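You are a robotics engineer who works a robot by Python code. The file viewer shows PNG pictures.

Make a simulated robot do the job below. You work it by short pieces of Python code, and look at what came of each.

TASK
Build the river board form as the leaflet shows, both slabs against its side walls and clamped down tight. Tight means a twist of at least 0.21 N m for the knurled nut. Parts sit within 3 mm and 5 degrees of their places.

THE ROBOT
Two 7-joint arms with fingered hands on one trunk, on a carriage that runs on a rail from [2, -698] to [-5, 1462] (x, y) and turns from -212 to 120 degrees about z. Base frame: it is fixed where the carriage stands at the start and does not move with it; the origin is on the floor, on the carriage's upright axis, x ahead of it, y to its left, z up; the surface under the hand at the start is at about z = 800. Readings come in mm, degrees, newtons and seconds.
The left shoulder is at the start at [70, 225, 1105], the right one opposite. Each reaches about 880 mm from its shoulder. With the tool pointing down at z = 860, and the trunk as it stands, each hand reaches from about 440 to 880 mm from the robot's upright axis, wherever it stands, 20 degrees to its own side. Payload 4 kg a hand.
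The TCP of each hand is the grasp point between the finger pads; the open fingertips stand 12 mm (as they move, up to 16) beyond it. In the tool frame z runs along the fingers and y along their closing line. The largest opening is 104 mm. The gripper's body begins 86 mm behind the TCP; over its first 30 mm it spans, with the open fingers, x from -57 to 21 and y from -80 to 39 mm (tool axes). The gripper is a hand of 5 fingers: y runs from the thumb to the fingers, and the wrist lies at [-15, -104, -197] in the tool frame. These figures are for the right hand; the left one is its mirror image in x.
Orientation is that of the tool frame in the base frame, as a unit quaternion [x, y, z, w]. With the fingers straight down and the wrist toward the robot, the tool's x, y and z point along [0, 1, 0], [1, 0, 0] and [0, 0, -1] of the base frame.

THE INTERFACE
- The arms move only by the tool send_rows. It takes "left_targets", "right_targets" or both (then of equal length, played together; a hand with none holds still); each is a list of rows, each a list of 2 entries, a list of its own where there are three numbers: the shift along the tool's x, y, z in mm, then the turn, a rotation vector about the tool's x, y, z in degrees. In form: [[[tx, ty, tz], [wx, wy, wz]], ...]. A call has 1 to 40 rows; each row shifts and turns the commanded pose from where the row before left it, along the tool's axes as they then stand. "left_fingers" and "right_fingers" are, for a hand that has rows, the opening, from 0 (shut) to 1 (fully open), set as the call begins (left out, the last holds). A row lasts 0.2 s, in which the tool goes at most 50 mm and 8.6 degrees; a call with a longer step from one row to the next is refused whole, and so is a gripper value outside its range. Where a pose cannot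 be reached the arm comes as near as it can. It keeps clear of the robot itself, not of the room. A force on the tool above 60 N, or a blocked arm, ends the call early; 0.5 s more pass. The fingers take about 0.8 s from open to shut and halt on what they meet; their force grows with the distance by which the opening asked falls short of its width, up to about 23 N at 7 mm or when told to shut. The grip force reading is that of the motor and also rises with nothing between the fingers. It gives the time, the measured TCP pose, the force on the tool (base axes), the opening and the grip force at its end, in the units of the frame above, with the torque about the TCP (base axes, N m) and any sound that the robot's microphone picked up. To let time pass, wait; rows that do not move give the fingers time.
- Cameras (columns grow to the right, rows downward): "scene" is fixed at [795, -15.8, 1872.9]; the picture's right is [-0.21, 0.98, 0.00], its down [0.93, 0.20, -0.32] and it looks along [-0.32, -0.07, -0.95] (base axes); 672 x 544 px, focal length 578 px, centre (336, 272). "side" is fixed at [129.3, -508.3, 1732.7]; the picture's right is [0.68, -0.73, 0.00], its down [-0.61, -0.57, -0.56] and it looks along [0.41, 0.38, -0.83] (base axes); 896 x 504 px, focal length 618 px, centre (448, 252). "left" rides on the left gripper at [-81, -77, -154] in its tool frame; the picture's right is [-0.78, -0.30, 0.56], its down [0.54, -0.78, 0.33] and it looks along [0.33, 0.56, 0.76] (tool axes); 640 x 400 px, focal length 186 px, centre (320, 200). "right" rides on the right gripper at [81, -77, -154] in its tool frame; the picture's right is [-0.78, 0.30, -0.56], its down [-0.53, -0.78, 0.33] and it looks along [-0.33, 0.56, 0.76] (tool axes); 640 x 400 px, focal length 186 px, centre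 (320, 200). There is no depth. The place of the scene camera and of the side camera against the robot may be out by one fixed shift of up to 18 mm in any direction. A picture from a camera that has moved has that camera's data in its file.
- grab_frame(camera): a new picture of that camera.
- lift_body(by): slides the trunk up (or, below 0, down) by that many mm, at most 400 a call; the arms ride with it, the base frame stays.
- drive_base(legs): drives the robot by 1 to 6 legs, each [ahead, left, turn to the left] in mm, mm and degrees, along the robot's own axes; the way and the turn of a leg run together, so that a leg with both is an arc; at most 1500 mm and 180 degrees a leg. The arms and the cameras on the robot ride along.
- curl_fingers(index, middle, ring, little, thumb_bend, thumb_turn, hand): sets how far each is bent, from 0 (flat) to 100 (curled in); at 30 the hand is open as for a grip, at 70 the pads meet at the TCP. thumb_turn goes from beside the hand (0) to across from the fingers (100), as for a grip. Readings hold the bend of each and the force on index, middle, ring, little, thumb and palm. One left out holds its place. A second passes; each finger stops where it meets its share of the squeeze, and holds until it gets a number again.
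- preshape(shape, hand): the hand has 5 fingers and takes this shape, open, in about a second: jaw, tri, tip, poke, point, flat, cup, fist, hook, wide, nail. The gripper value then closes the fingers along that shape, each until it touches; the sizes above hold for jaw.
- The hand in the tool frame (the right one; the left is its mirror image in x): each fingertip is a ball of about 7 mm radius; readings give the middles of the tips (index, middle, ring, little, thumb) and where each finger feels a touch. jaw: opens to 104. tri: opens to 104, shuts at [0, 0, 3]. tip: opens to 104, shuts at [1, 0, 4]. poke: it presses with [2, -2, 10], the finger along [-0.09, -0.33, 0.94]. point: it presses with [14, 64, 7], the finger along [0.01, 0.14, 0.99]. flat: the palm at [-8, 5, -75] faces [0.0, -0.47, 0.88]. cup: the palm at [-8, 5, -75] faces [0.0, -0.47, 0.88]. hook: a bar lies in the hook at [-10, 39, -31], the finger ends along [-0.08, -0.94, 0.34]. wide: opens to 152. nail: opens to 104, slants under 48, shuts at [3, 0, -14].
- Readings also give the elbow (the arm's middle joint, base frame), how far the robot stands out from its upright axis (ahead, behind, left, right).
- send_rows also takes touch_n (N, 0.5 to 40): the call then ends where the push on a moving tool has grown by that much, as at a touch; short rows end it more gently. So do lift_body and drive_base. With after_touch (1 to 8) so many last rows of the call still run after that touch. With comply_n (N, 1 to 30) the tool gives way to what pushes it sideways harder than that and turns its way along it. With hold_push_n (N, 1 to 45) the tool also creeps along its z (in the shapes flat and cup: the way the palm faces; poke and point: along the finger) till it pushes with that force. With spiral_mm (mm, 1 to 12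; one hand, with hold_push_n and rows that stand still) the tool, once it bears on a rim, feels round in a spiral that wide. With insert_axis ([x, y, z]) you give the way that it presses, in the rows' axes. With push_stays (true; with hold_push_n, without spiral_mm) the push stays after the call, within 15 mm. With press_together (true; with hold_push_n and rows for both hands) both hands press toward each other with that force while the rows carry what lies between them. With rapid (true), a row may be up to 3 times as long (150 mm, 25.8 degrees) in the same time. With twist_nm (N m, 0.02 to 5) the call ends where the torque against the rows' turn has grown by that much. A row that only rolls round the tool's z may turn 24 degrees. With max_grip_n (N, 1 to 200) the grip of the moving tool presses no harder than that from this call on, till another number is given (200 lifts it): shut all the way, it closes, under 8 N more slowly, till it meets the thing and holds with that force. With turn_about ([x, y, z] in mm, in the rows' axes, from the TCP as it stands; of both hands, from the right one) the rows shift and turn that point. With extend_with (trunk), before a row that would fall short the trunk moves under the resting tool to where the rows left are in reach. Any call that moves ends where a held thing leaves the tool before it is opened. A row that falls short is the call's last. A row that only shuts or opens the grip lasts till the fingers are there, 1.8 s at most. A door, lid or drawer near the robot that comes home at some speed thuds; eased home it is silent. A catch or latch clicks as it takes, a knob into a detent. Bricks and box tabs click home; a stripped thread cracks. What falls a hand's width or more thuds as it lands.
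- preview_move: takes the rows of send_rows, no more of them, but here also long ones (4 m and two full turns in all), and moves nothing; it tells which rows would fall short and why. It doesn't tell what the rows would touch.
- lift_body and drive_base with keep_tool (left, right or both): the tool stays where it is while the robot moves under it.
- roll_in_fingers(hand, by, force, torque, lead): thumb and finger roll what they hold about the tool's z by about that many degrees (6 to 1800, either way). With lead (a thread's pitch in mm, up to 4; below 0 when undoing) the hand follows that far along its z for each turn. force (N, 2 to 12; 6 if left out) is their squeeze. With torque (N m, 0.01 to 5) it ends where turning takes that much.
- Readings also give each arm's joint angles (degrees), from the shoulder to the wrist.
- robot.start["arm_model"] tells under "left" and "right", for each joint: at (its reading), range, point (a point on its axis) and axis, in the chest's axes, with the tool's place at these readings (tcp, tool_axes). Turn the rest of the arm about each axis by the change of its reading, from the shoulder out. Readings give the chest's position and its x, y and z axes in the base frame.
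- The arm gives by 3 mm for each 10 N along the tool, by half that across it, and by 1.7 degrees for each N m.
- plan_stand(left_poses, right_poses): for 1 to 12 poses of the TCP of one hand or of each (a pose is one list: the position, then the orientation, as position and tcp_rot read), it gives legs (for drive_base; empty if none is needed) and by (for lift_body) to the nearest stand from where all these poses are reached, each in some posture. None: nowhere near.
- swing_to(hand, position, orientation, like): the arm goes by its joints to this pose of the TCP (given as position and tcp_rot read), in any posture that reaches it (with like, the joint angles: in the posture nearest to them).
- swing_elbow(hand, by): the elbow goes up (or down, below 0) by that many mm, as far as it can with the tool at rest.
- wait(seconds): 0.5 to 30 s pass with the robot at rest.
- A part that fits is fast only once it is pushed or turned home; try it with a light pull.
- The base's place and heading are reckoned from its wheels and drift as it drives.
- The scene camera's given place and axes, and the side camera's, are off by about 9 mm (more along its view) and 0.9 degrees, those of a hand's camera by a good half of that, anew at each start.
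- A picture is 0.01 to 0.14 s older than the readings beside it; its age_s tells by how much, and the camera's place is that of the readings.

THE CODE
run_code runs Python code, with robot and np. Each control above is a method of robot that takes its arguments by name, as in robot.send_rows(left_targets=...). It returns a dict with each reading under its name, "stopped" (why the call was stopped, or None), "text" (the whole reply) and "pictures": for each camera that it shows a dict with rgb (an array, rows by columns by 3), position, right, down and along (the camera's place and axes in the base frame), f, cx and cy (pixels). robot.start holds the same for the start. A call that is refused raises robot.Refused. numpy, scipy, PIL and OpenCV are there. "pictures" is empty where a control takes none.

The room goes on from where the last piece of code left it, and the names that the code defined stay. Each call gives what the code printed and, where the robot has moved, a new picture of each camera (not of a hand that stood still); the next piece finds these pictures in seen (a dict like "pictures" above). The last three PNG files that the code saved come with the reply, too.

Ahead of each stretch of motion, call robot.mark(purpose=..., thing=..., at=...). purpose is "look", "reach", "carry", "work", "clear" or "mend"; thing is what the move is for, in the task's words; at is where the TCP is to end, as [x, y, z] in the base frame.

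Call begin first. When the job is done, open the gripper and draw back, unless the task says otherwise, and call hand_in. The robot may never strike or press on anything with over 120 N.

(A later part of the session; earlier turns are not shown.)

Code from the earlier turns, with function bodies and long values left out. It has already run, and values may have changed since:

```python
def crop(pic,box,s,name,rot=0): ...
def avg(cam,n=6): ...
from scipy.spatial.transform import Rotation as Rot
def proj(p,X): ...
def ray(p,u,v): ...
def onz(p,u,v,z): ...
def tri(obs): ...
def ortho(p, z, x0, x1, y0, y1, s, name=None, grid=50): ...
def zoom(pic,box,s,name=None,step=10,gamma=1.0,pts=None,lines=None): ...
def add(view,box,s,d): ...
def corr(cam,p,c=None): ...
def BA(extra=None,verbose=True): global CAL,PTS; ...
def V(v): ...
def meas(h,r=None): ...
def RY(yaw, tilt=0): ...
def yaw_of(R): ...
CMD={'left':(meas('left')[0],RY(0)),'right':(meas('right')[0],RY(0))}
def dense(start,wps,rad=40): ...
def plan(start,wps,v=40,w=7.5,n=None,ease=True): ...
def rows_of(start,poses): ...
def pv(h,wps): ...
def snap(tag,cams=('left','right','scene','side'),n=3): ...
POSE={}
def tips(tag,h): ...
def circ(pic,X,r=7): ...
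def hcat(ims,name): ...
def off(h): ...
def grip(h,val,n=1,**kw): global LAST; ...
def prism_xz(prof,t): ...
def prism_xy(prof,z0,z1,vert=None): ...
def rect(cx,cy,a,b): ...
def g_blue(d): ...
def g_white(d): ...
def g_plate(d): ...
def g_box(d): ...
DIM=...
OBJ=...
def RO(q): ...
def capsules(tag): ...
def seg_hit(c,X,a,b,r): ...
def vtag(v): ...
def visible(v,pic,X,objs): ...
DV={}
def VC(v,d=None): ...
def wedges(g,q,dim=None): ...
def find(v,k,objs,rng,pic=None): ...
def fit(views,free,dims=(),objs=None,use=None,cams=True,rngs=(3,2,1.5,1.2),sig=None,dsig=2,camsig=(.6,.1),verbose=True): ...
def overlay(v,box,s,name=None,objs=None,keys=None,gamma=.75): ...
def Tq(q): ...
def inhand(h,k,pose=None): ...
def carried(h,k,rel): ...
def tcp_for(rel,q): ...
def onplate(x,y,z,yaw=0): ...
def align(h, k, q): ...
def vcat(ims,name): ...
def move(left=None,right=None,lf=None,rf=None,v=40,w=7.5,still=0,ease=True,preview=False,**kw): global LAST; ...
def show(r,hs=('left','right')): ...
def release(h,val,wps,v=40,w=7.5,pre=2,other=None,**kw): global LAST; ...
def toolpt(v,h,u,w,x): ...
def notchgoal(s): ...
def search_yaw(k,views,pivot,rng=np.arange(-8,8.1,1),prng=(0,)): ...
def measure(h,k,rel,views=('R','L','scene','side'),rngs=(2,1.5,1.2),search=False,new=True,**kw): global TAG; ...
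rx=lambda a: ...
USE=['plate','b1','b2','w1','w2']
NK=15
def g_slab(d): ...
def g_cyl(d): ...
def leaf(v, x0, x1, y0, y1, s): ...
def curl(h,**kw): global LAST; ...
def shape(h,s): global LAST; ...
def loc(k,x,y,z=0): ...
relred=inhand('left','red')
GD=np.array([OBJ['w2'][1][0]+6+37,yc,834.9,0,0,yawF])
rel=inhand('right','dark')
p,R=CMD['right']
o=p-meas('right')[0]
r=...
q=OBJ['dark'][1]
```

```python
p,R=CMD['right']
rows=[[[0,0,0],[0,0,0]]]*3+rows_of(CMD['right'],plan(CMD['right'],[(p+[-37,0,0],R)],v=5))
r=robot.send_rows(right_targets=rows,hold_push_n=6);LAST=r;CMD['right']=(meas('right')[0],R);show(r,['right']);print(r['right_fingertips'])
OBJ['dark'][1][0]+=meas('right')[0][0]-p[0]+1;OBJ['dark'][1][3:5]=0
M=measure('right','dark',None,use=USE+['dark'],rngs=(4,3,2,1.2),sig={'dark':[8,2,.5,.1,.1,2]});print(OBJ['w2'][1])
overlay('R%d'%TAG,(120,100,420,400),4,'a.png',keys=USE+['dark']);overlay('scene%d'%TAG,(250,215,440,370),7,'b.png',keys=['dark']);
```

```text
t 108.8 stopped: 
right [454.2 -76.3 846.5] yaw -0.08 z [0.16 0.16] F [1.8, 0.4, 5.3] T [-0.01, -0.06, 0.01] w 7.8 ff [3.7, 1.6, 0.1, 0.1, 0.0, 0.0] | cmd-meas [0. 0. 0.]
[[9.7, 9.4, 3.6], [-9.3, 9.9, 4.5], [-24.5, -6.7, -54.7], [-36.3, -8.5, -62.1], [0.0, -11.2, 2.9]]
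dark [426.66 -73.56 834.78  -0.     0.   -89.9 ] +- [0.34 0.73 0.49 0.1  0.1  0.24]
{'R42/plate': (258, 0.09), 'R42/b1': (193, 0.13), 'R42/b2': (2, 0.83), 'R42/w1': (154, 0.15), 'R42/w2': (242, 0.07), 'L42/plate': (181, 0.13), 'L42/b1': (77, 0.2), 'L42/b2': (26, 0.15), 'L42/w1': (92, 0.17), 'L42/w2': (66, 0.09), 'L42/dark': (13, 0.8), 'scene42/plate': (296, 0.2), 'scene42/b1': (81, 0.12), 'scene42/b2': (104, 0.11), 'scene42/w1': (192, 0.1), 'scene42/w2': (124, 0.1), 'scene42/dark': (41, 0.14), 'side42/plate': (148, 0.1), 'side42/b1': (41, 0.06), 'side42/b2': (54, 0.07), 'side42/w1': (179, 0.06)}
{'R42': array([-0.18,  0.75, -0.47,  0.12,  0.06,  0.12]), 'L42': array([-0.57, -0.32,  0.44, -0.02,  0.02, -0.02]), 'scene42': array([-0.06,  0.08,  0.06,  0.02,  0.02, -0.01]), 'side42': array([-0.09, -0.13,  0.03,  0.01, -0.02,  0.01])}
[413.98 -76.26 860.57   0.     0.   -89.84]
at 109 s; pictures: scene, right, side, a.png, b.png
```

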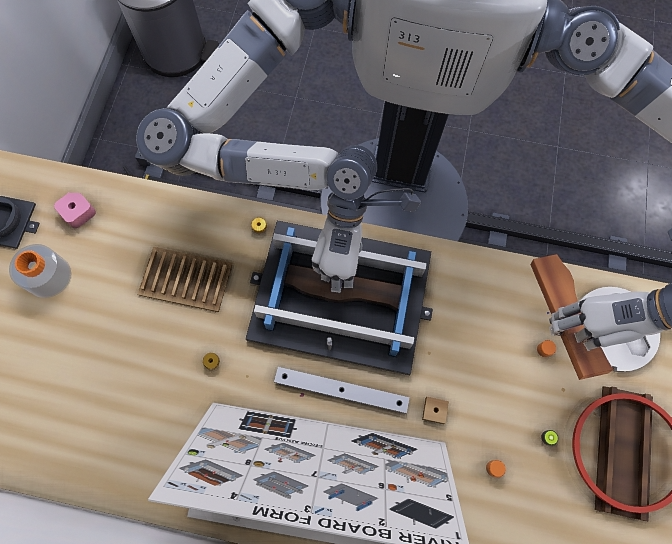

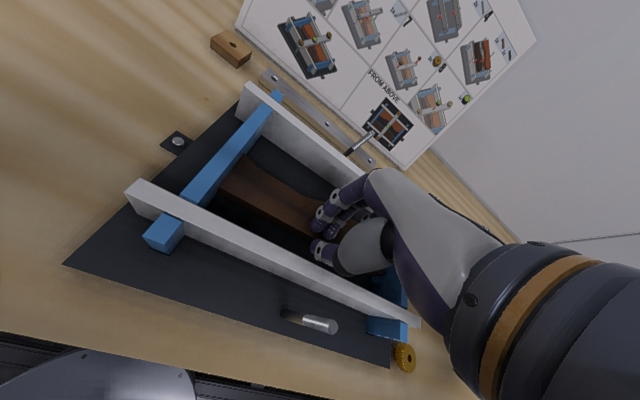

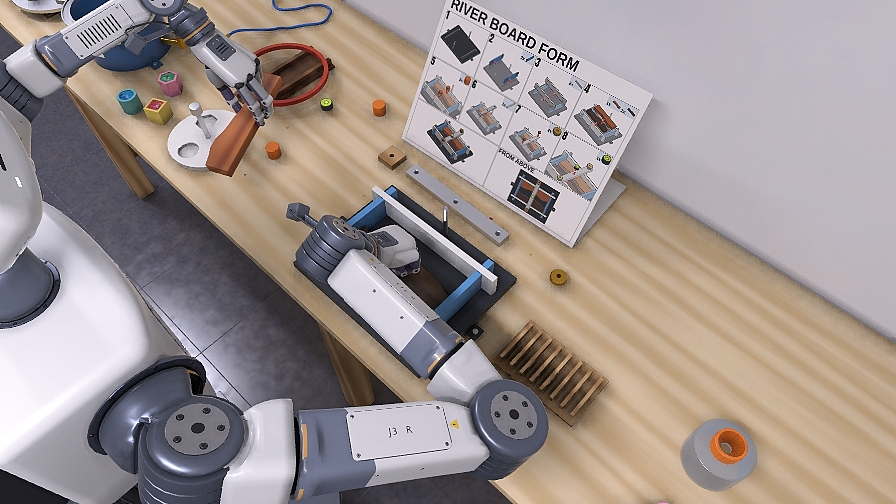

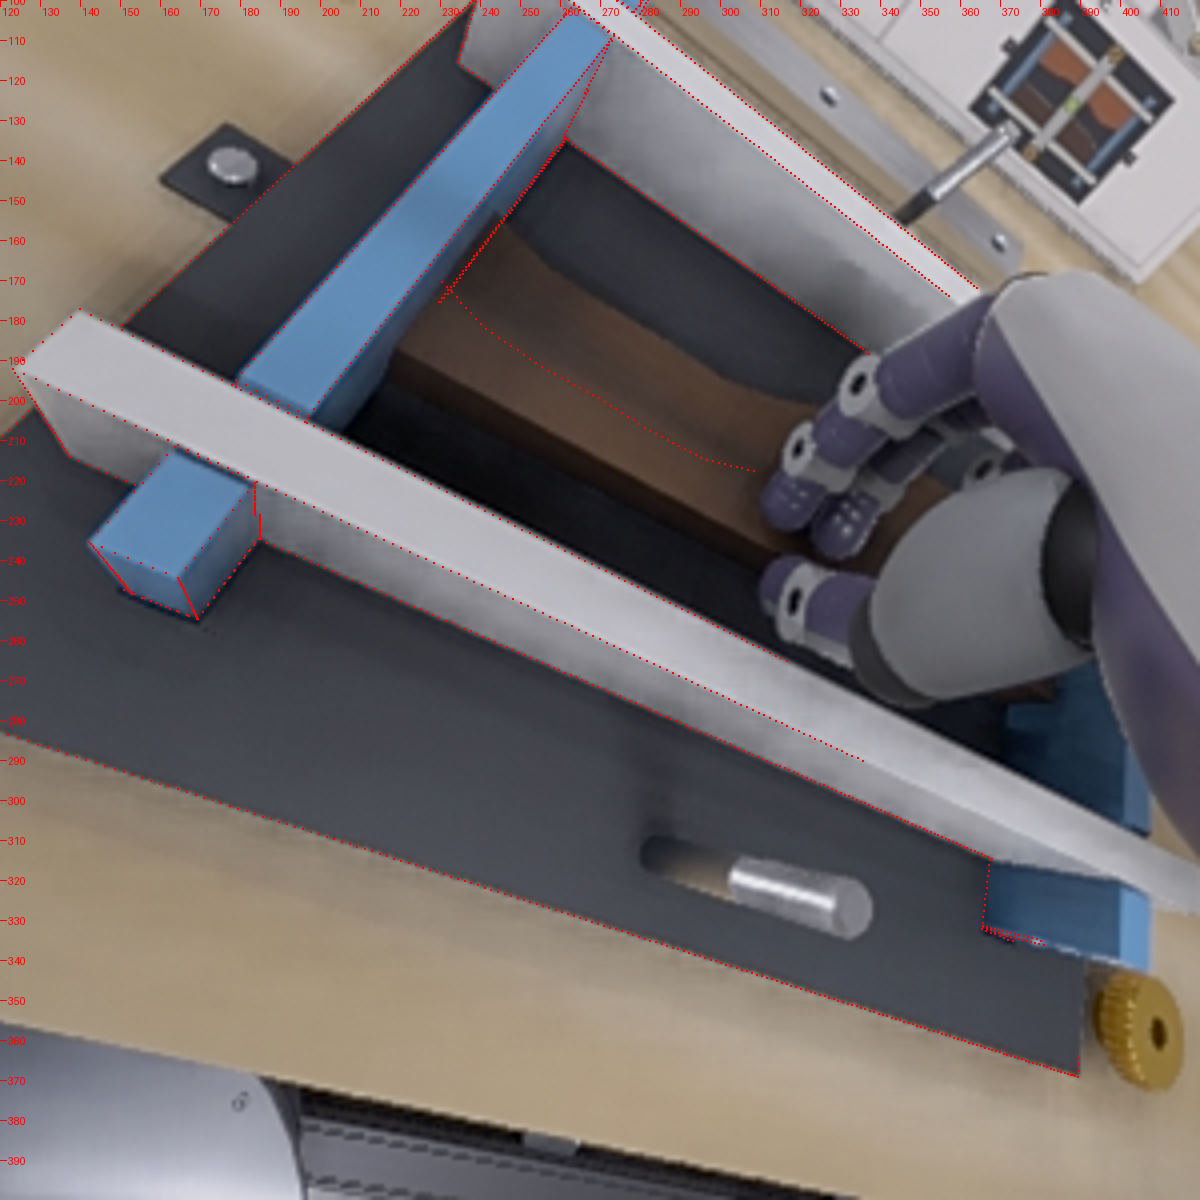

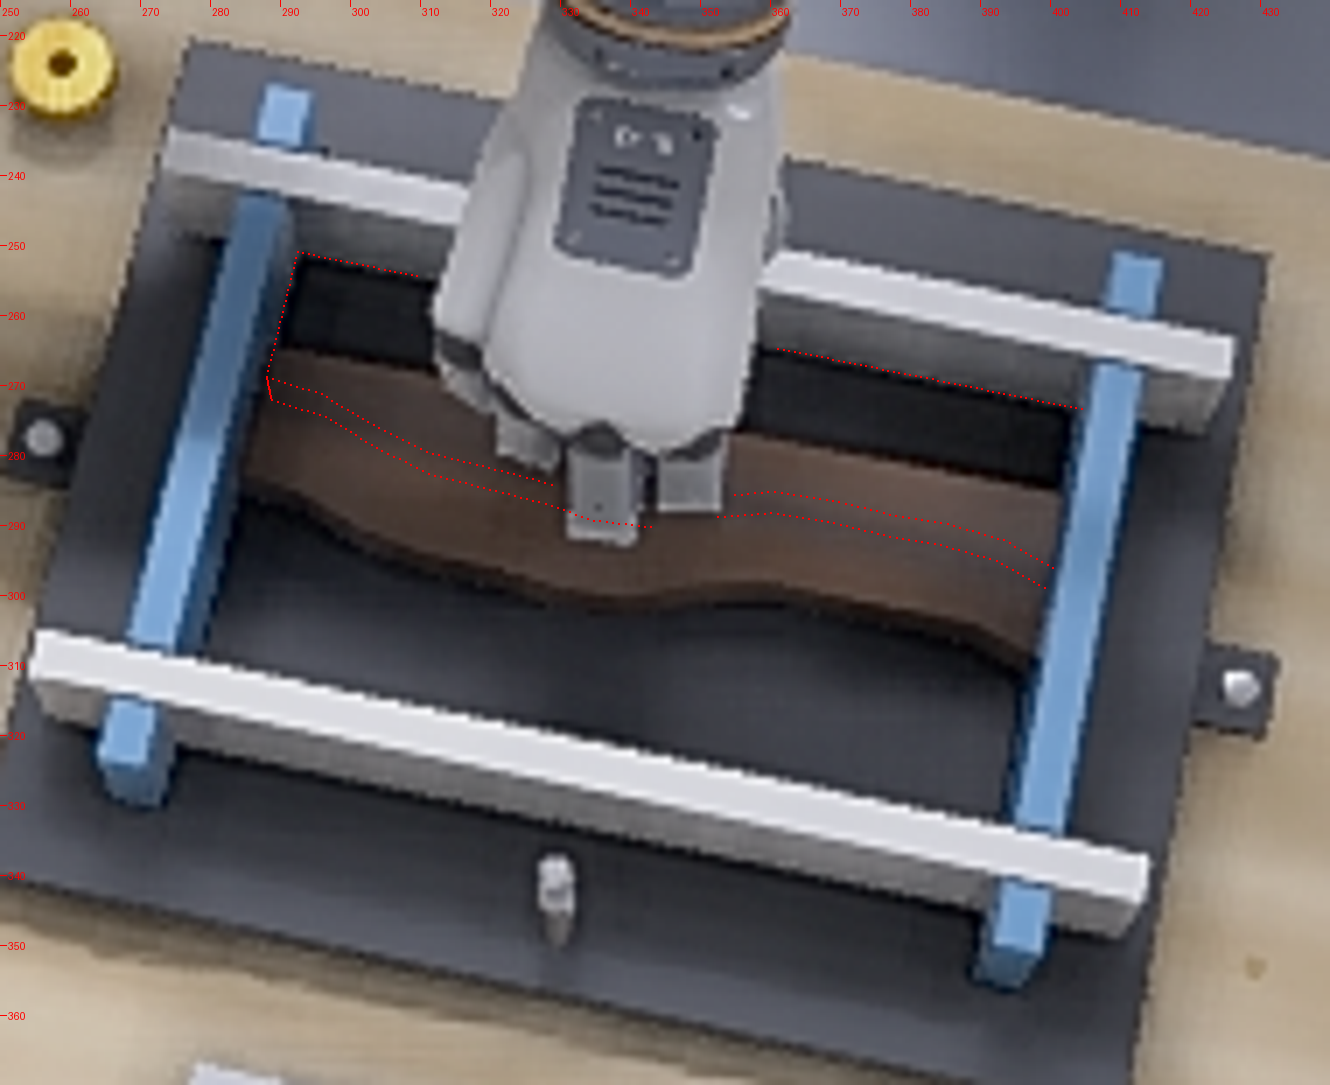

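```python
OBJ['dark'][1]=np.array([450,-75.4,835.2,0,0,-88.8])
M=measure('right','dark',None,use=USE+['dark'],rngs=(3,2,1.2),sig={'dark':[8,2,.5,.1,.1,2]},new=False,verbose=False);print(OBJ['dark'][1])
edge=loc('dark',8,51.5);print(edge)
Rp=RY(0,30);F=np.array([0,46,4.])
def at(pt,R,f): return (np.array(pt,float)-R.apply(f),R)
robot.mark(purpose='mend',thing='dark slab: push it against the near side wall',at=at([478,-76,829],Rp,F)[0].round().tolist())
p,R=CMD['right']
w1_=[(p+[4,0,14],R,6),(np.array([478,-76,874.]),RY(0,18))]
move(right=w1_+[at([edge[0]+11,-76,850],Rp,F),at([edge[0]+11,-76,829],Rp,F),at([475,-76,829],Rp,F)],preview=True)
r=move(right=w1_,v=15,w=6)
r=move(right=[at([edge[0]+11,-76,852],Rp,F)+(8,),at([edge[0]+11,-76,829],Rp,F)],rf=0.75,v=9,w=4)
print(r['right_fingertips'],meas('right')[0]+meas('right')[1].apply(np.array(r['right_fingertips'])))
M=measure('right','dark',None,use=USE+['dark'],rngs=(2,1.2),sig={'dark':[8,2,.5,.1,.1,2]},verbose=False);print(OBJ['dark'][1])
```

```text
[452.92 -75.41 835.27   0.01   0.   -89.11]
[504.53 -82.61 835.28]
8 every row is in reach
right fingertips at the last pose, as now bent (base frame): [[441.0, -67.0, 845.0], [442.0, -85.0, 844.0], [456.0, -101.0, 904.0], [459.0, -112.0, 911.0], [424.0, -76.0, 856.0]]
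t 110.5 stopped: 
right [476.9 -75.3 872.5] yaw 0.01 z [-17.85   0.08] F [0.3, 0.0, -0.3] T [0.01, -0.04, -0.01] w 7.9 ff [0.0, 0.1, 0.0, 0.0, 0.0, 0.0] | cmd-meas [ 1.1 -0.7  1.5]
t 112.6 stopped: 
right [472.6 -75.3 854.2] yaw -0.00 z [-27.78  -0.33] F [-8.1, 0.2, 2.5] T [-0.04, -0.25, -0.07] w 77.1 ff [0.1, 9.0, 0.0, 0.1, 0.1, 0.0] | cmd-meas [ 5.1  -0.7   1.26]
[[9.1, 45.7, 4.8], [-8.6, 43.1, 5.2], [-24.5, -6.7, -54.7], [-36.3, -8.5, -62.1], [-0.1, -46.8, 3.1]] [[ 510.22  -66.23  827.8 ]
 [ 507.8   -83.93  828.8 ]
 [ 493.32  -99.48  905.42]
 [ 495.37 -111.24  912.82]
 [ 430.16  -75.42  874.18]]
[449.86 -75.33 835.82   0.01   0.01 -89.25]
at 113 s; pictures: scene, right, side
```

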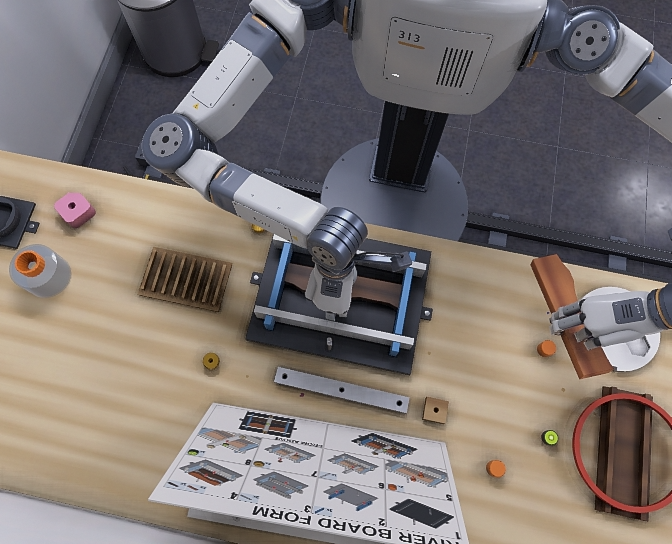

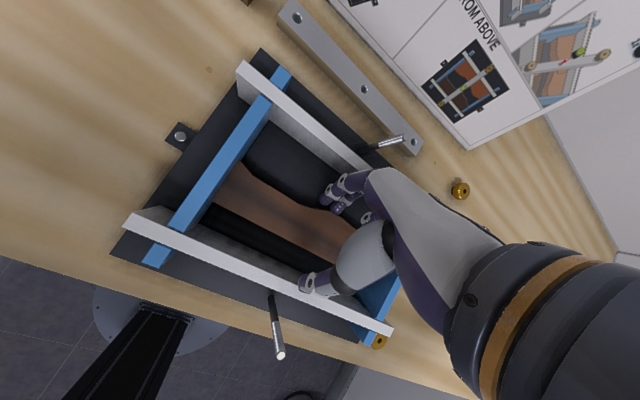

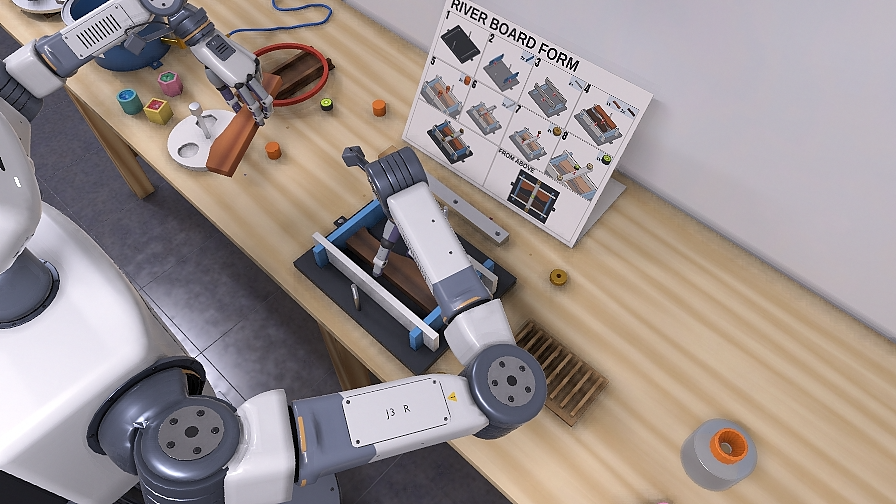

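```python
p,R=CMD['right']
r=move(right=[(p+[-28,0,0],R)],v=8)
print(meas('right')[0]+meas('right')[1].apply(np.array(r['right_fingertips']))[[0,1,4]])
p,R=CMD['right']
r=move(right=[(p+[-14,0,0],R)],v=2.5,touch_n=5,ease=False)
print(meas('right')[0]+meas('right')[1].apply(np.array(r['right_fingertips']))[[0,1,4]])
OBJ['dark'][1]=np.array([420.5,-75.4,835.2,0,0,-89.8])
M=measure('right',['dark','w2','w1'],None,use=USE+['dark'],rngs=(3,2,1.2),sig={'dark':[8,2,.5,.1,.1,2],'w1':[2,2,2,2,.3,1],'w2':[2,2,2,2,.3,1]})
overlay('R%d'%TAG,(100,60,420,380),4,'a.png',keys=USE+['dark']);overlay('scene%d'%TAG,(250,215,440,370),7,'b.png',keys=['dark']);
```

```text
t 114.4 stopped: 
right [447.  -76.1 851.6] yaw -0.05 z [-28.65  -0.16] F [-0.2, 0.5, -0.5] T [-0.01, -0.02, 0.03] w 78.5 ff [0.0, 0.4, 0.0, 0.0, 0.1, 0.0] | cmd-meas [2.7  0.1  3.86]
[[484.17 -67.05 824.57]
 [485.61 -85.05 824.49]
 [404.92 -76.17 872.31]]
t 116.1 stopped: 
right [435.6 -74.6 854.5] yaw -0.11 z [-28.43  -0.06] F [3.6, 0.8, 0.8] T [-0.02, -0.11, 0.04] w 79.1 ff [0.0, 3.6, 0.1, 0.0, 0.1, 0.1] | cmd-meas [ 0.1  -1.4   0.96]
[[472.91 -65.58 827.64]
 [476.63 -84.69 827.38]
 [393.43 -74.62 875.03]]
dark [419.85 -76.42 835.36   0.     0.   -90.03] +- [0.14 0.28 0.35 0.1  0.1  0.09]
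w2 [413.65 -75.93 860.01  -0.03  -0.02 -90.02] +- [0.11 0.19 0.35 0.21 0.16 0.05]
w1 [556.39 -75.4  860.46   0.2   -0.07 -89.99] +- [0.14 0.17 0.23 0.17 0.11 0.06]
{'R44/plate': (245, 0.11), 'R44/b1': (227, 0.12), 'R44/w1': (190, 0.14), 'R44/w2': (148, 0.06), 'R44/dark': (108, 0.09), 'L44/plate': (180, 0.1), 'L44/b1': (77, 0.21), 'L44/b2': (21, 0.2), 'L44/w1': (85, 0.15), 'L44/w2': (68, 0.1), 'L44/dark': (16, 0.21), 'scene44/plate': (259, 0.32), 'scene44/b1': (82, 0.11), 'scene44/b2': (93, 0.18), 'scene44/w1': (191, 0.08), 'scene44/w2': (73, 0.07), 'scene44/dark': (64, 0.11), 'side44/plate': (191, 0.08), 'side44/b1': (44, 0.08), 'side44/b2': (25, 0.23), 'side44/w1': (37, 0.11), 'side44/w2': (100, 0.04), 'side44/dark': (9, 0.33)}
{'R44': array([ 0.01,  0.96, -0.53,  0.13, -0.2 ,  0.  ]), 'L44': array([-0.19, -0.4 ,  0.08,  0.03,  0.06,  0.  ]), 'scene44': array([-0.05,  0.04, -0.09,  0.  ,  0.01, -0.06]), 'side44': array([-0.05, -0.06,  0.17,  0.01, -0.01, -0.03])}
at 116 s; pictures: scene, right, side, a.png, b.png
```

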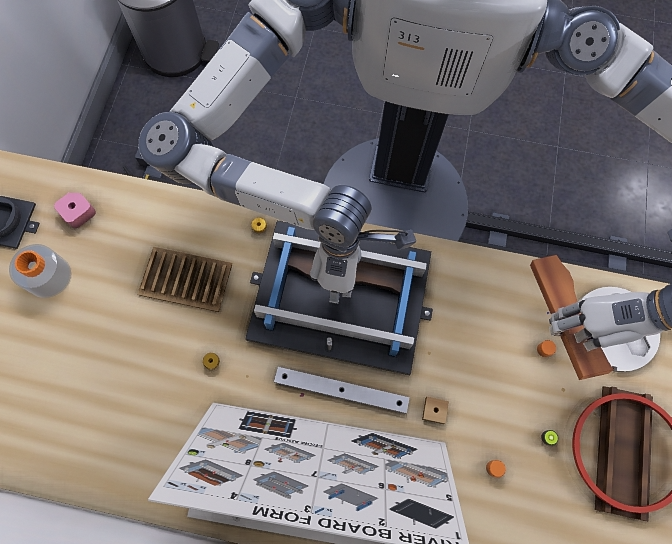

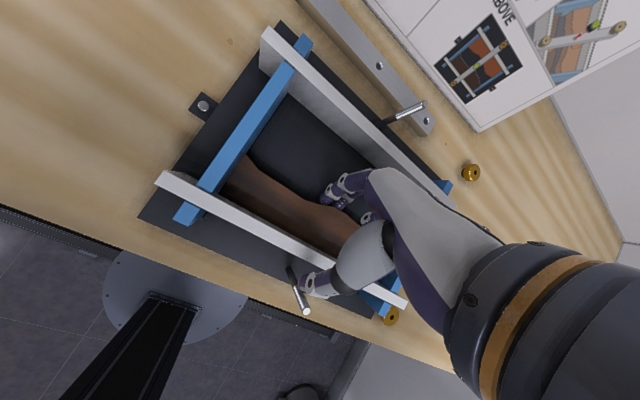

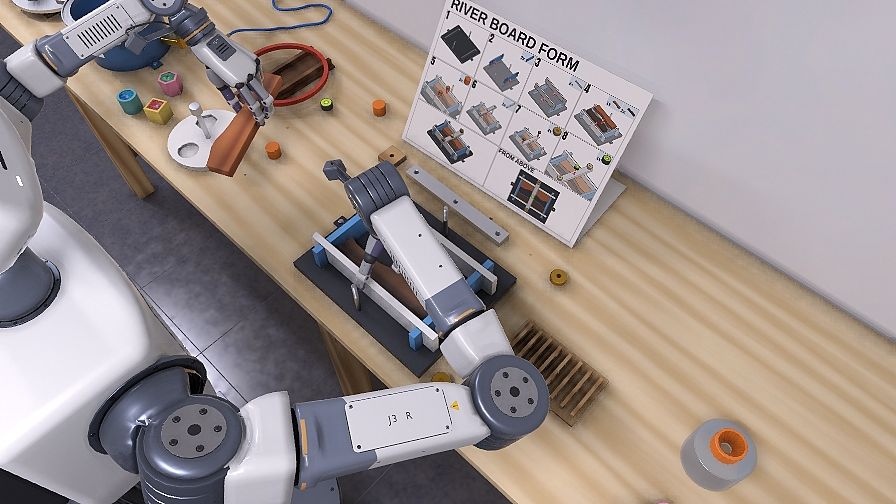

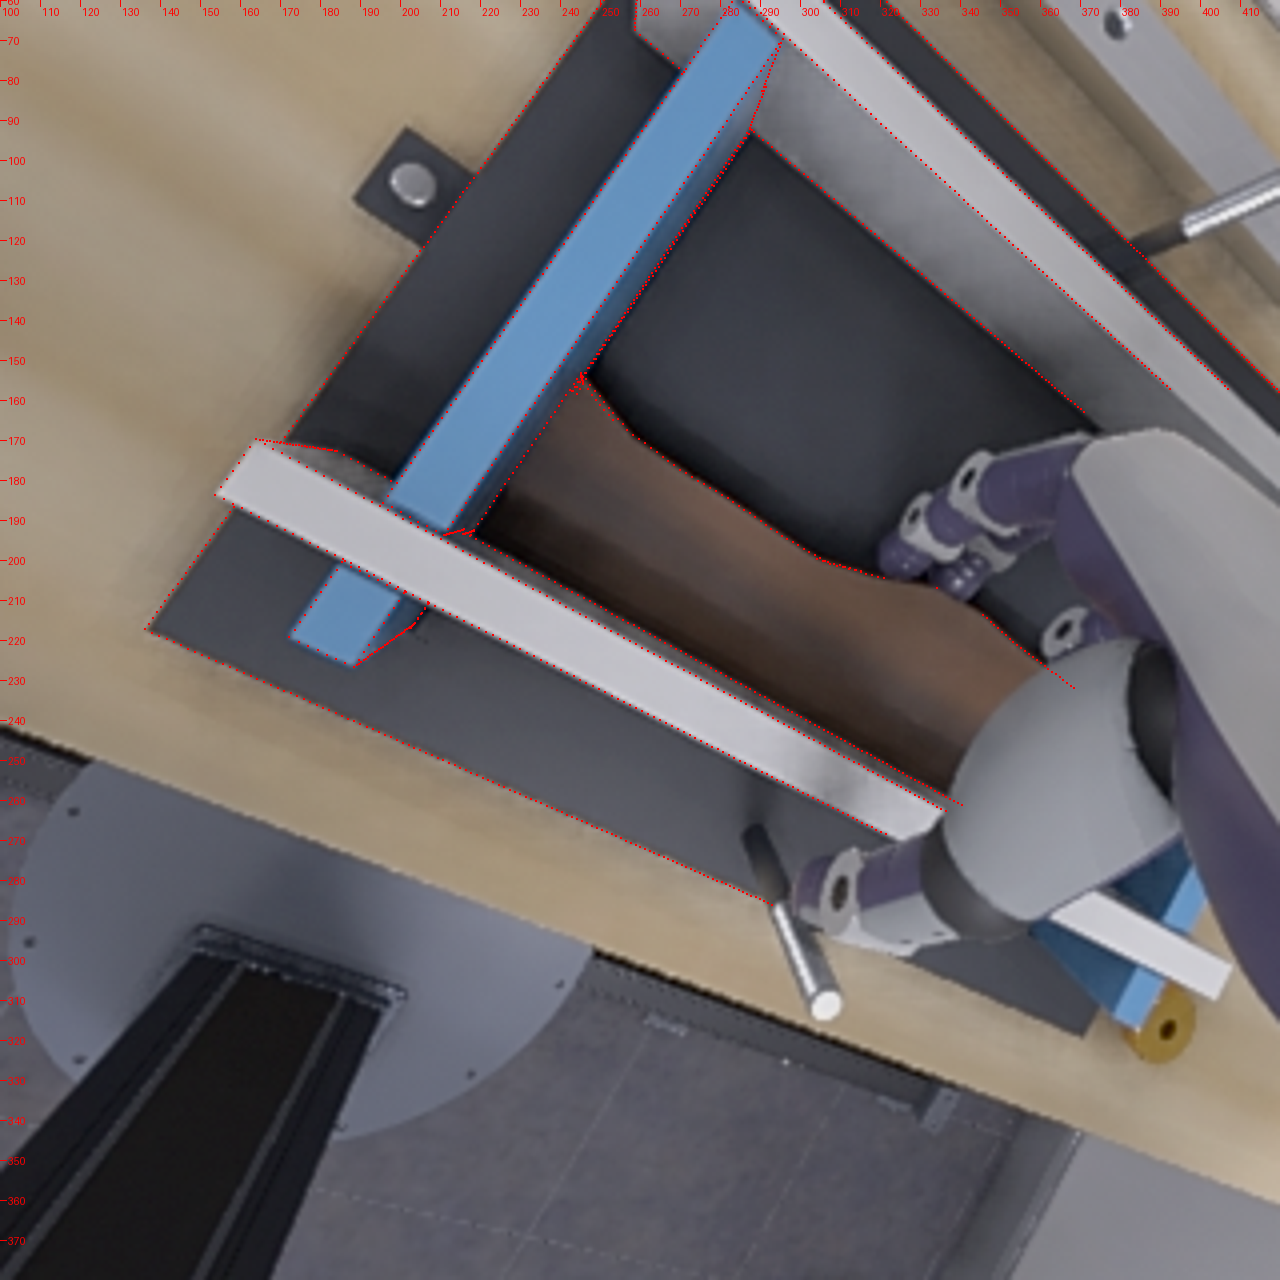

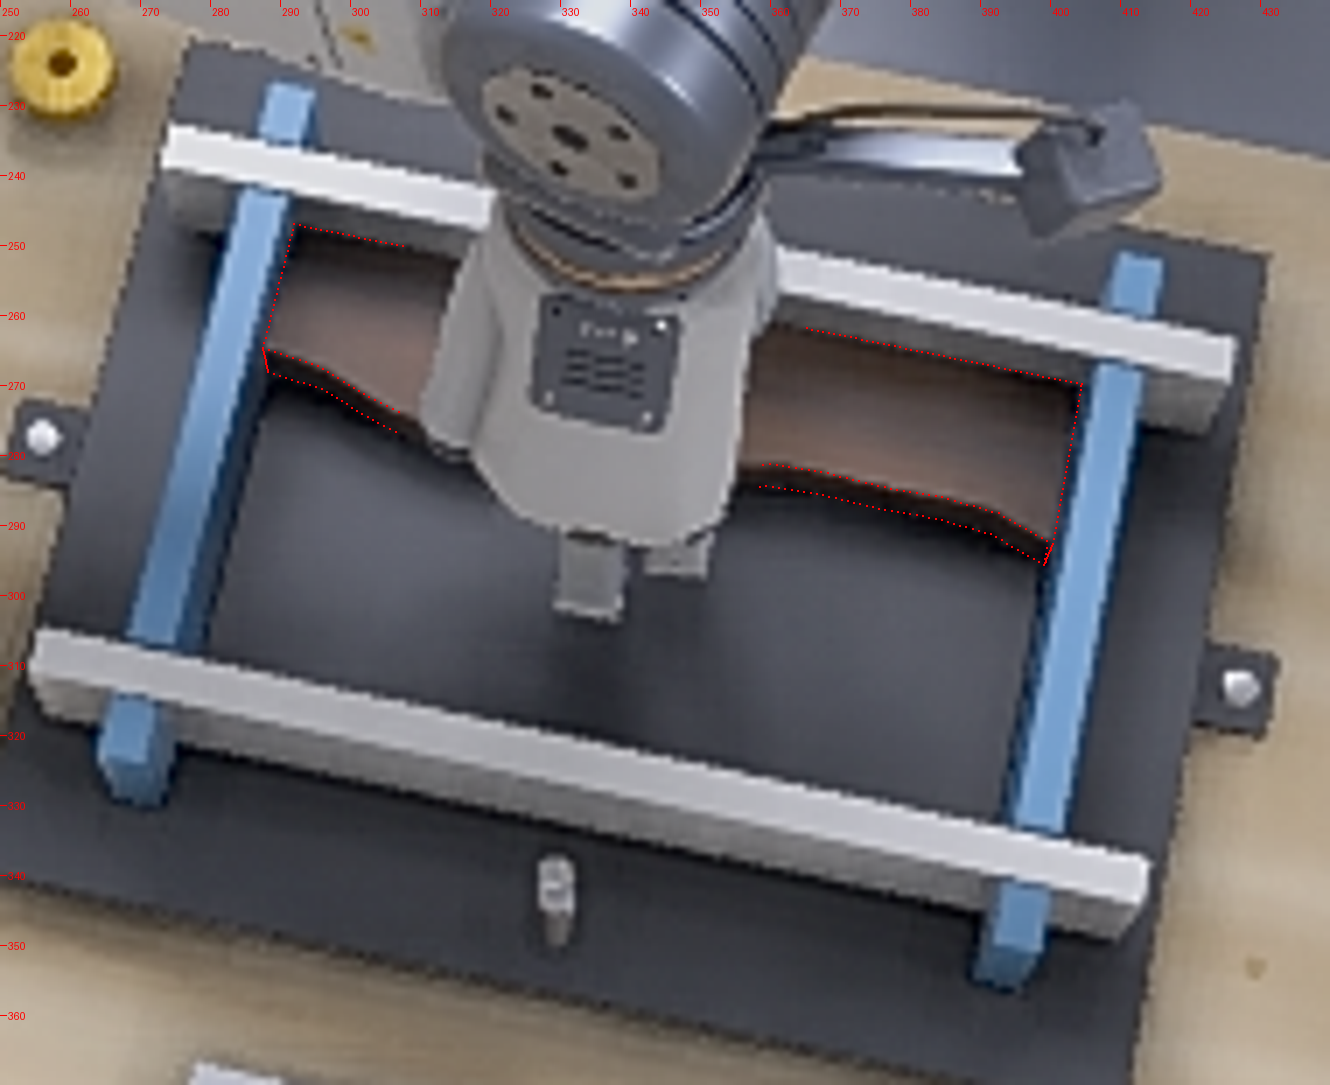

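```python
for k in ('dark','w1','w2'): OBJ[k][1][3:5]=0
pL,RL=POSE[34]['left'];pL=pL+ (VC('L34')['position']-V('L34')['position'])
def tl(X): return RL.inv().apply(X-pL)
print('index PIP',[tl(x) if i==0 else x for i,x in enumerate(tri([(VC('R34'),280+1005/6,10+508/6),(VC('L34'),220+360/5,100+385/5)]))])
print('index DIP',[tl(x) if i==0 else x for i,x in enumerate(tri([(VC('R34'),280+845/6,10+642/6),(VC('L34'),220+428/5,100+438/5)]))])
for nm,(u,w) in dict(mPIP=(1108,638),mDIP=(910,735)).items():
    c=tl(VC('R34')['position']);d=RL.inv().apply(ray(VC('R34'),280+u/6,10+w/6))
    print(nm,[c+d*(x-c[0])/d[0] for x in(1,3,5)])
hcat([zoom(V('side34'),(215,50,295,140),10,gamma=.7),zoom(V('scene34'),(535,285,615,365),10,gamma=.7)],'a.png')
zoom(V('L34'),(255,160,335,270),10,'b.png',gamma=.6)
```

```text
index PIP [array([-17.41,  44.67, -36.7 ]), [array([-0.2,  0. ]), array([-0.2, -0. ])]]
index DIP [array([-14.8,  46. , -11.1]), [array([-0., -0.]), array([-0., -0.])]]
mPIP [array([  1.  ,  60.55, -38.67]), array([  3.  ,  58.88, -38.34]), array([  5. ,  57.2, -38. ])]
mDIP [array([  1.  ,  56.84, -10.92]), array([  3.  ,  55.12, -10.25]), array([ 5.  , 53.4 , -9.58])]
at 116 s; pictures: a.png, b.png
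```

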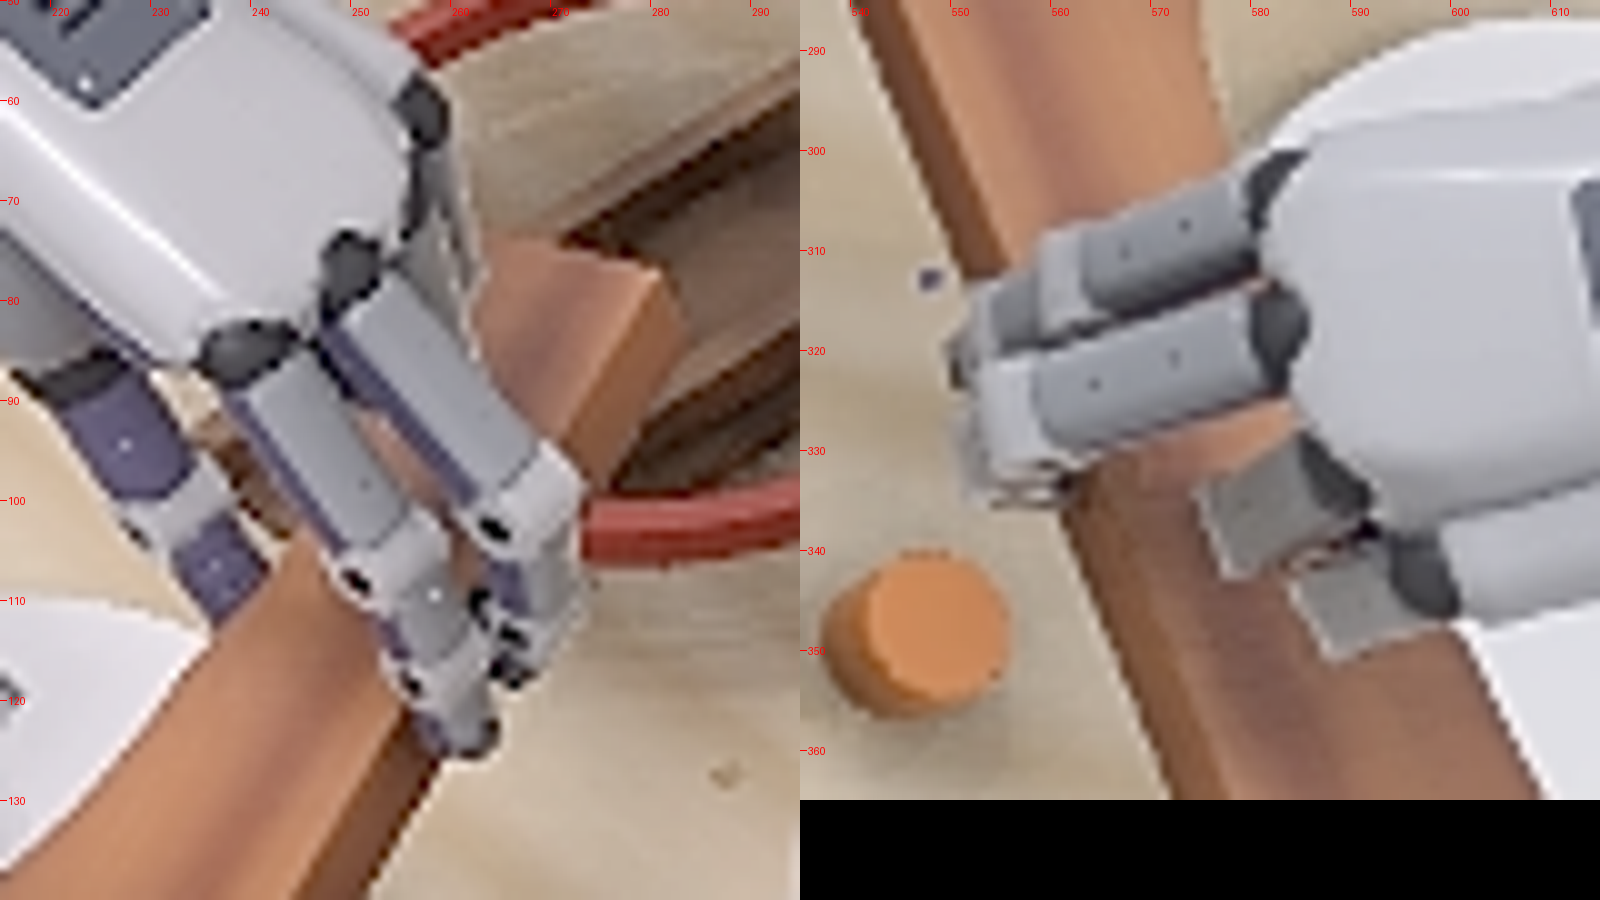

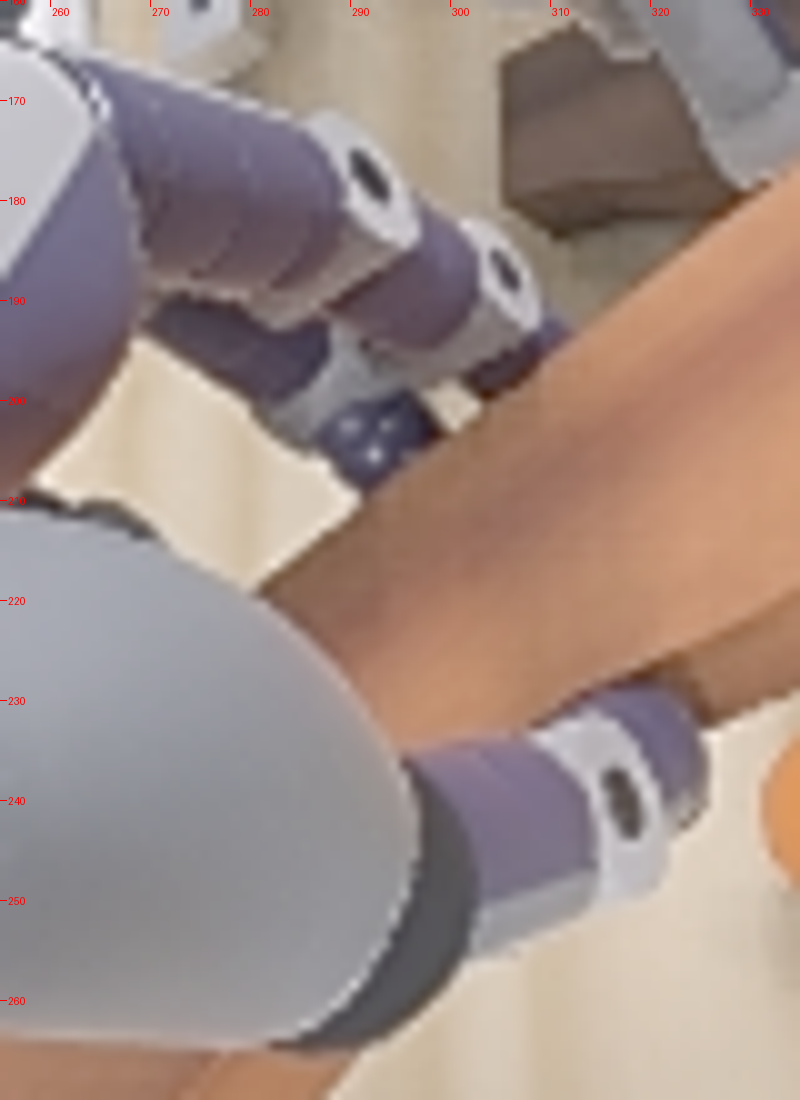

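```python
IP=toolpt('L34','left',316.7,240.5,-12.5);print('thumb IP',IP)
M=measure('left','red',relred,use=USE+['dark','red'],rngs=(2,1.2),new=False,verbose=False);relred=inhand('left','red');print(relred[0],LAST['left_fingertips'])
xsK=np.linspace(-109.2,109.2,NK)
def darkedge(y): return OBJ['dark'][1][0]+np.interp(-(y-OBJ['dark'][1][1]),xsK,DIM['dark'][2:])
def chain(pts,rs,n=8):
    return [(np.array(a)+(np.array(b)-a)*t,ra+(rb-ra)*t) for a,b,ra,rb in zip(pts[:-1],pts[1:],rs[:-1],rs[1:]) for t in np.linspace(0,1,n)]
def clear(q,rel):
    p,R=tcp_for(rel,q);W=lambda c:p+R.apply(c)
    fw=99;st=99
    for c,r_ in chain([[12.2,43.2,4.1],[12,55,-10.3],[12,59,-38.3],[10,27,-78]],[7,9.5,10.5,11])+chain([[-6,46,4.9],[-6,46,-11],[-7,44.7,-36.7],[-6,22,-76]],[7,9.5,10.5,11]):
        w=W(c);fw=min(fw,np.hypot(max(550.4-w[0],0),max(w[2]-860.4,0))-r_);st=min(st,np.linalg.norm([w[0]-591.5,w[1]+76,max(w[2]-895,0)])-4-r_)
    th=99;ys=np.arange(-130,-20,1.)
    for c,r_ in chain([[-3.2,-3.6,1.4],[-3.5,IP[1],IP[2]],[-3,IP[1]-9,IP[2]-22]],[7.5,9.5,11]):
        w=W(c);th=min(th,np.sqrt(np.maximum(w[0]-darkedge(ys),0)**2+(w[1]-ys)**2+max(w[2]-835.3,0)**2).min()-r_)
    E=wedges('red',q).reshape(-1,3);low=E[E[:,2]<836];return fw,th,(low[:,0]-darkedge(low[:,1])).min(),E[:,2].min()-814.9,st,p
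for tilt in(0,10,14,18,22,26):
    best=None
    for x in np.arange(515,545,.5):
        q=np.array([x,-75.6,835,-tilt,0,90.]);q[2]-=clear(q,relred)[3];c=clear(q,relred)
        if best is None or min(c[:3])>min(best[1][:3]): best=(q,c)
    print(tilt,best[0],np.round(best[1][:5],1),best[1][5])
```

```text
thumb IP [-12.5  -19.15 -19.56]
[-12.79  41.07   0.03] [[-6.8, 45.2, 5.1], [12.2, 43.2, 4.1], [24.8, -7.0, -54.5], [35.2, -8.4, -60.5], [-3.2, -3.6, 1.4]]
0 [521.   -75.6  834.66   0.     0.    90.  ] [-1.1  0.1 -1.2  0.  42.2] [482.59 -56.58 830.95]
10 [523.   -75.6  843.71 -10.     0.    90.  ] [ 1.6  1.3  1.6  0.  44. ] [485.82 -56.58 833.38]
14 [523.5 -75.6 847.1 -14.    0.   90. ] [ 1.8  1.3  2.9  0.  44.1] [487.13 -56.58 834.2 ]
18 [524.5  -75.6  850.33 -18.     0.    90.  ] [ 1.7  1.6  4.9  0.  43.9] [489.12 -56.58 834.93]
22 [526.5  -75.6  853.39 -22.     0.    90.  ] [ 1.9  2.   8.2  0.  42.9] [492.28 -56.58 835.55]
26 [528.5  -75.6  856.26 -26.     0.    90.  ] [ 2.   2.2 11.7  0.  41.9] [495.61 -56.58 836.08]
at 116 s; pictures: none, as the robot has not moved
```

```python
def truepose(h,tag):
    v=h[0].upper()+str(tag);a,b=V(v),VC(v);Ma=np.stack([a['right'],a['down'],a['along']],1);Mb=np.stack([b['right'],b['down'],b['along']],1)
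    D=Rot.from_matrix(Mb@Ma.T);p,R=POSE[tag][h];return b['position']+D.apply(p-a['position']),D*R
for t in (34,35,38,42,44):
    ob={k:[g,x.copy()] for k,(g,x) in OBJ.items()};DVs=DV.get('L%d'%t);DV['L%d'%t]=np.zeros(6)
    p,R=POSE[t]['left'];ob['red'][1]=np.concatenate([p+R.apply(relred[0]),(R*relred[1]).as_euler('xyz',degrees=True)])
    fit(['L%d'%t],['red'],objs=ob,use=['red'],cams=False,rngs=(3,2,1.2),verbose=False);q=ob['red'][1]
    print(t,POSE[t]['r']['time_s'],R.inv().apply(q[:3]-p),q[3:],POSE[t]['r']['left_fingertips'],POSE[t]['r']['left_finger forces'])
    if DVs is not None: DV['L%d'%t]=DVs
hcat([zoom(V('L34'),(235,120,435,300),4,gamma=.7),zoom(V('L44'),(235,120,435,300),4,gamma=.7)],'a.png')
```

```text
34 87.7 [-15.48  41.42  -1.18] [ 0.38 -7.87 24.1 ] [[-5.9, 46.0, 4.9], [12.2, 43.2, 4.1], [24.8, -7.0, -54.5], [35.2, -8.4, -60.5], [-3.2, -3.6, 1.4]] [2.4, 4.4, 0.1, 0.1, 6.7, 0.0]
35 90.8 [-15.65  41.29  -1.32] [ 0.35 -8.08 24.19] [[-5.9, 46.0, 4.9], [12.2, 43.2, 4.1], [24.8, -7.0, -54.5], [35.2, -8.4, -60.5], [-3.2, -3.6, 1.4]] [2.4, 4.4, 0.0, 0.0, 6.7, 0.1]
38 97.1 [-13.83  40.78  -0.79] [ 0.26 -9.23 24.23] [[-5.9, 46.0, 4.9], [12.2, 43.2, 4.1], [24.8, -7.0, -54.5], [35.2, -8.4, -60.5], [-3.2, -3.6, 1.4]] [2.4, 4.4, 0.0, 0.1, 6.6, 0.0]
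42 108.8 [-13.77  40.91  -0.46] [ 0.3  -9.45 24.12] [[-5.9, 46.0, 4.9], [12.2, 43.2, 4.1], [24.8, -7.0, -54.5], [35.2, -8.4, -60.5], [-3.2, -3.6, 1.4]] [2.3, 4.5, 0.0, 0.0, 6.7, 0.0]
44 116.1 [-12.86  40.64   0.34] [  0.41 -10.14  24.24] [[-6.8, 45.2, 5.1], [12.2, 43.2, 4.1], [24.8, -7.0, -54.5], [35.2, -8.4, -60.5], [-3.2, -3.6, 1.4]] [2.4, 4.3, 0.0, 0.1, 6.7, 0.0]
at 116 s; pictures: a.png
```

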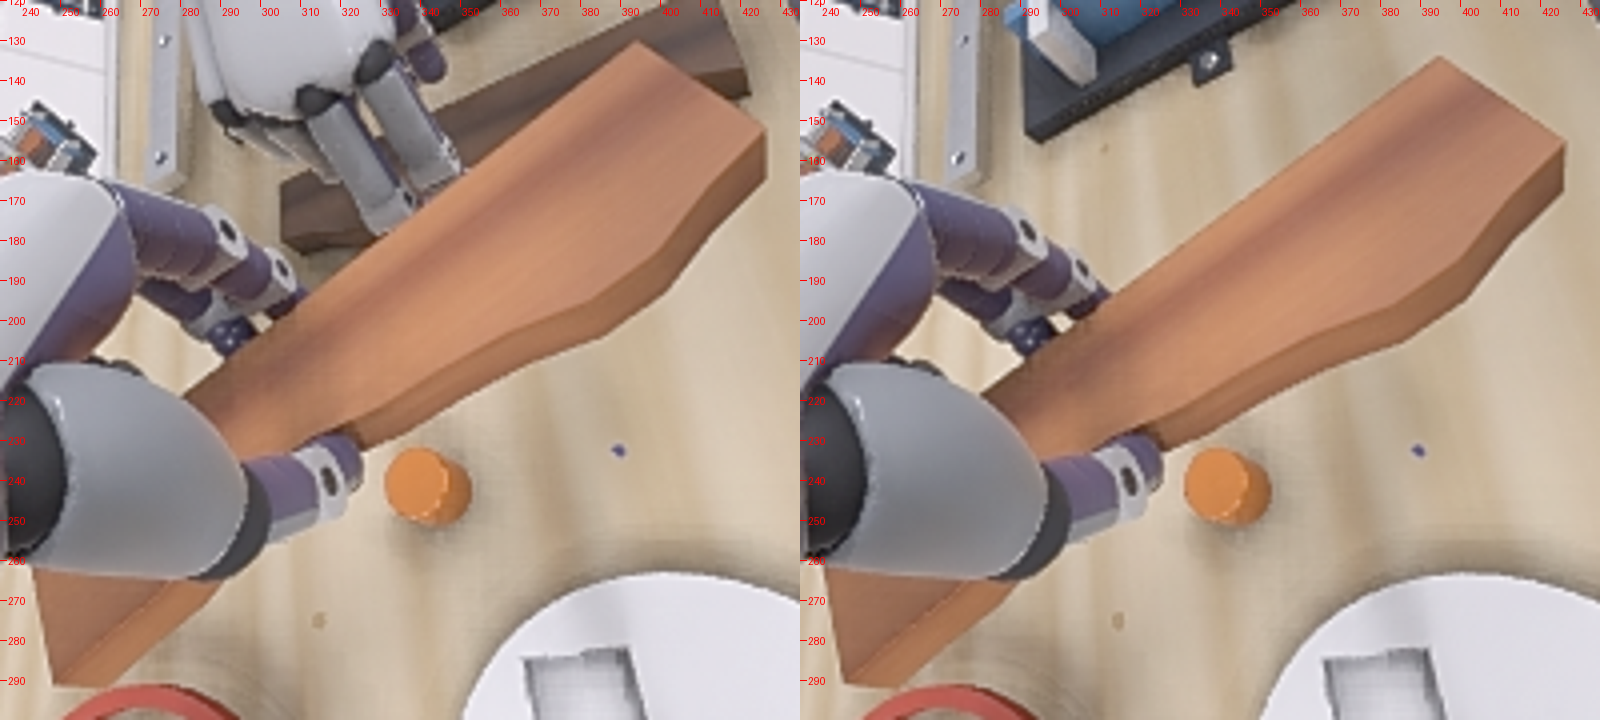

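```python
GR=np.array([523.5,-75.6,847.1,-14,0,90.05])
p,R=tcp_for(relred,GR+[0,0,55,0,0,0]);print(p,yaw_of(R))
robot.mark(purpose='carry',thing='red slab',at=p.round().tolist())
pr,Rr=CMD['right'];pl,Rl=CMD['left']
wl=[(pl+[5,-90,12],RY(-62),40),([487,60,945],Rot.from_euler('z',-15,degrees=True)*R,50),([p[0],p[1],935],R,25),(p,R)]
wr=[(pr+[12,0,6],Rr,6),(pr+[22,-10,70],RY(3,22),30),([550,-300,945],RY(50))]
move(left=wl+[tcp_for(relred,GR)],preview=True)
r=move(left=wl,right=wr,v=30,w=5.5)
M=measure('left','red',relred,use=USE+['dark','red'],rngs=(4,3,2,1.2),search=True);print('goal',GR,r['left_fingertips'],r['left_joint angles'])
overlay('L%d'%TAG,(200,60,520,380),4,'a.png',keys=USE+['dark','red']);
```

```text
[487.11 -56.61 889.2 ] -9.54666107892569
16 every row is in reach
left fingertips at the last pose, as now bent (base frame): [[530.0, -70.0, 842.0], [531.0, -50.0, 840.0], [472.0, -20.0, 881.0], [472.0, -8.0, 884.0], [483.0, -58.0, 831.0]]
t 120.2 stopped: 
left [489.1 -54.7 887.6] yaw -9.62 z [ 13.78 -10.06] F [-0.3, -0.5, -1.3] T [0.04, -0.01, 0.02] w 34.9 ff [2.3, 4.2, 0.0, 0.1, 6.7, 0.0] | cmd-meas [-1.99 -1.91  1.6 ]
right [ 548.6 -299.8  941.9] yaw 50.12 z [ 0.11 -0.04] F [-0.2, 0.1, 0.0] T [0.02, -0.01, -0.01] w 78.3 ff [0.0, 0.0, 0.0, 0.0, 0.0, 0.0] | cmd-meas [ 1.4 -0.2  3.1]
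search (np.float64(-5.0), -2)
red [526.07 -77.6  898.6  -13.26  -8.19  91.37] +- [0.13 0.14 0.22 0.31 0.14 0.1 ]
{'R45/plate': (309, 0.15), 'R45/b1': (43, 0.19), 'R45/b2': (146, 0.17), 'R45/w1': (97, 0.19), 'R45/w2': (161, 0.21), 'R45/dark': (110, 0.42), 'R45/red': (89, 0.15), 'L45/plate': (121, 0.27), 'L45/b1': (59, 0.21), 'L45/b2': (154, 0.24), 'L45/w1': (31, 0.15), 'L45/w2': (413, 0.07), 'L45/dark': (103, 0.25), 'L45/red': (143, 0.11), 'scene45/plate': (279, 0.22), 'scene45/b1': (74, 0.14), 'scene45/b2': (83, 0.17), 'scene45/w1': (191, 0.12), 'scene45/w2': (96, 0.09), 'scene45/dark': (40, 0.1), 'scene45/red': (112, 0.12), 'side45/plate': (256, 0.1), 'side45/b1': (4, 0.18), 'side45/b2': (81, 0.07), 'side45/w1': (55, 0.05), 'side45/w2': (134, 0.07), 'side45/dark': (34, 0.23), 'side45/red': (76, 0.14)}
{'R45': array([-1.23,  1.11,  0.27,  0.04, -0.17,  0.02]), 'L45': array([-0.85, -2.2 , -0.51,  0.05, -0.07,  0.08]), 'scene45': array([-0.15,  0.11, -0.09,  0.01,  0.01, -0.07]), 'side45': array([ 0.01, -0.07, -0.14,  0.02, -0.01, -0.03])}
goal [523.5  -75.6  847.1  -14.     0.    90.05] [[-6.8, 45.2, 5.1], [12.2, 43.2, 4.1], [24.8, -7.0, -54.5], [35.2, -8.4, -60.5], [-3.2, -3.6, 1.4]] [52.1, 15.8, -66.3, 122.5, 11.7, -95.0, 68.9]
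at 120 s; pictures: scene, right, left, side, a.png
```

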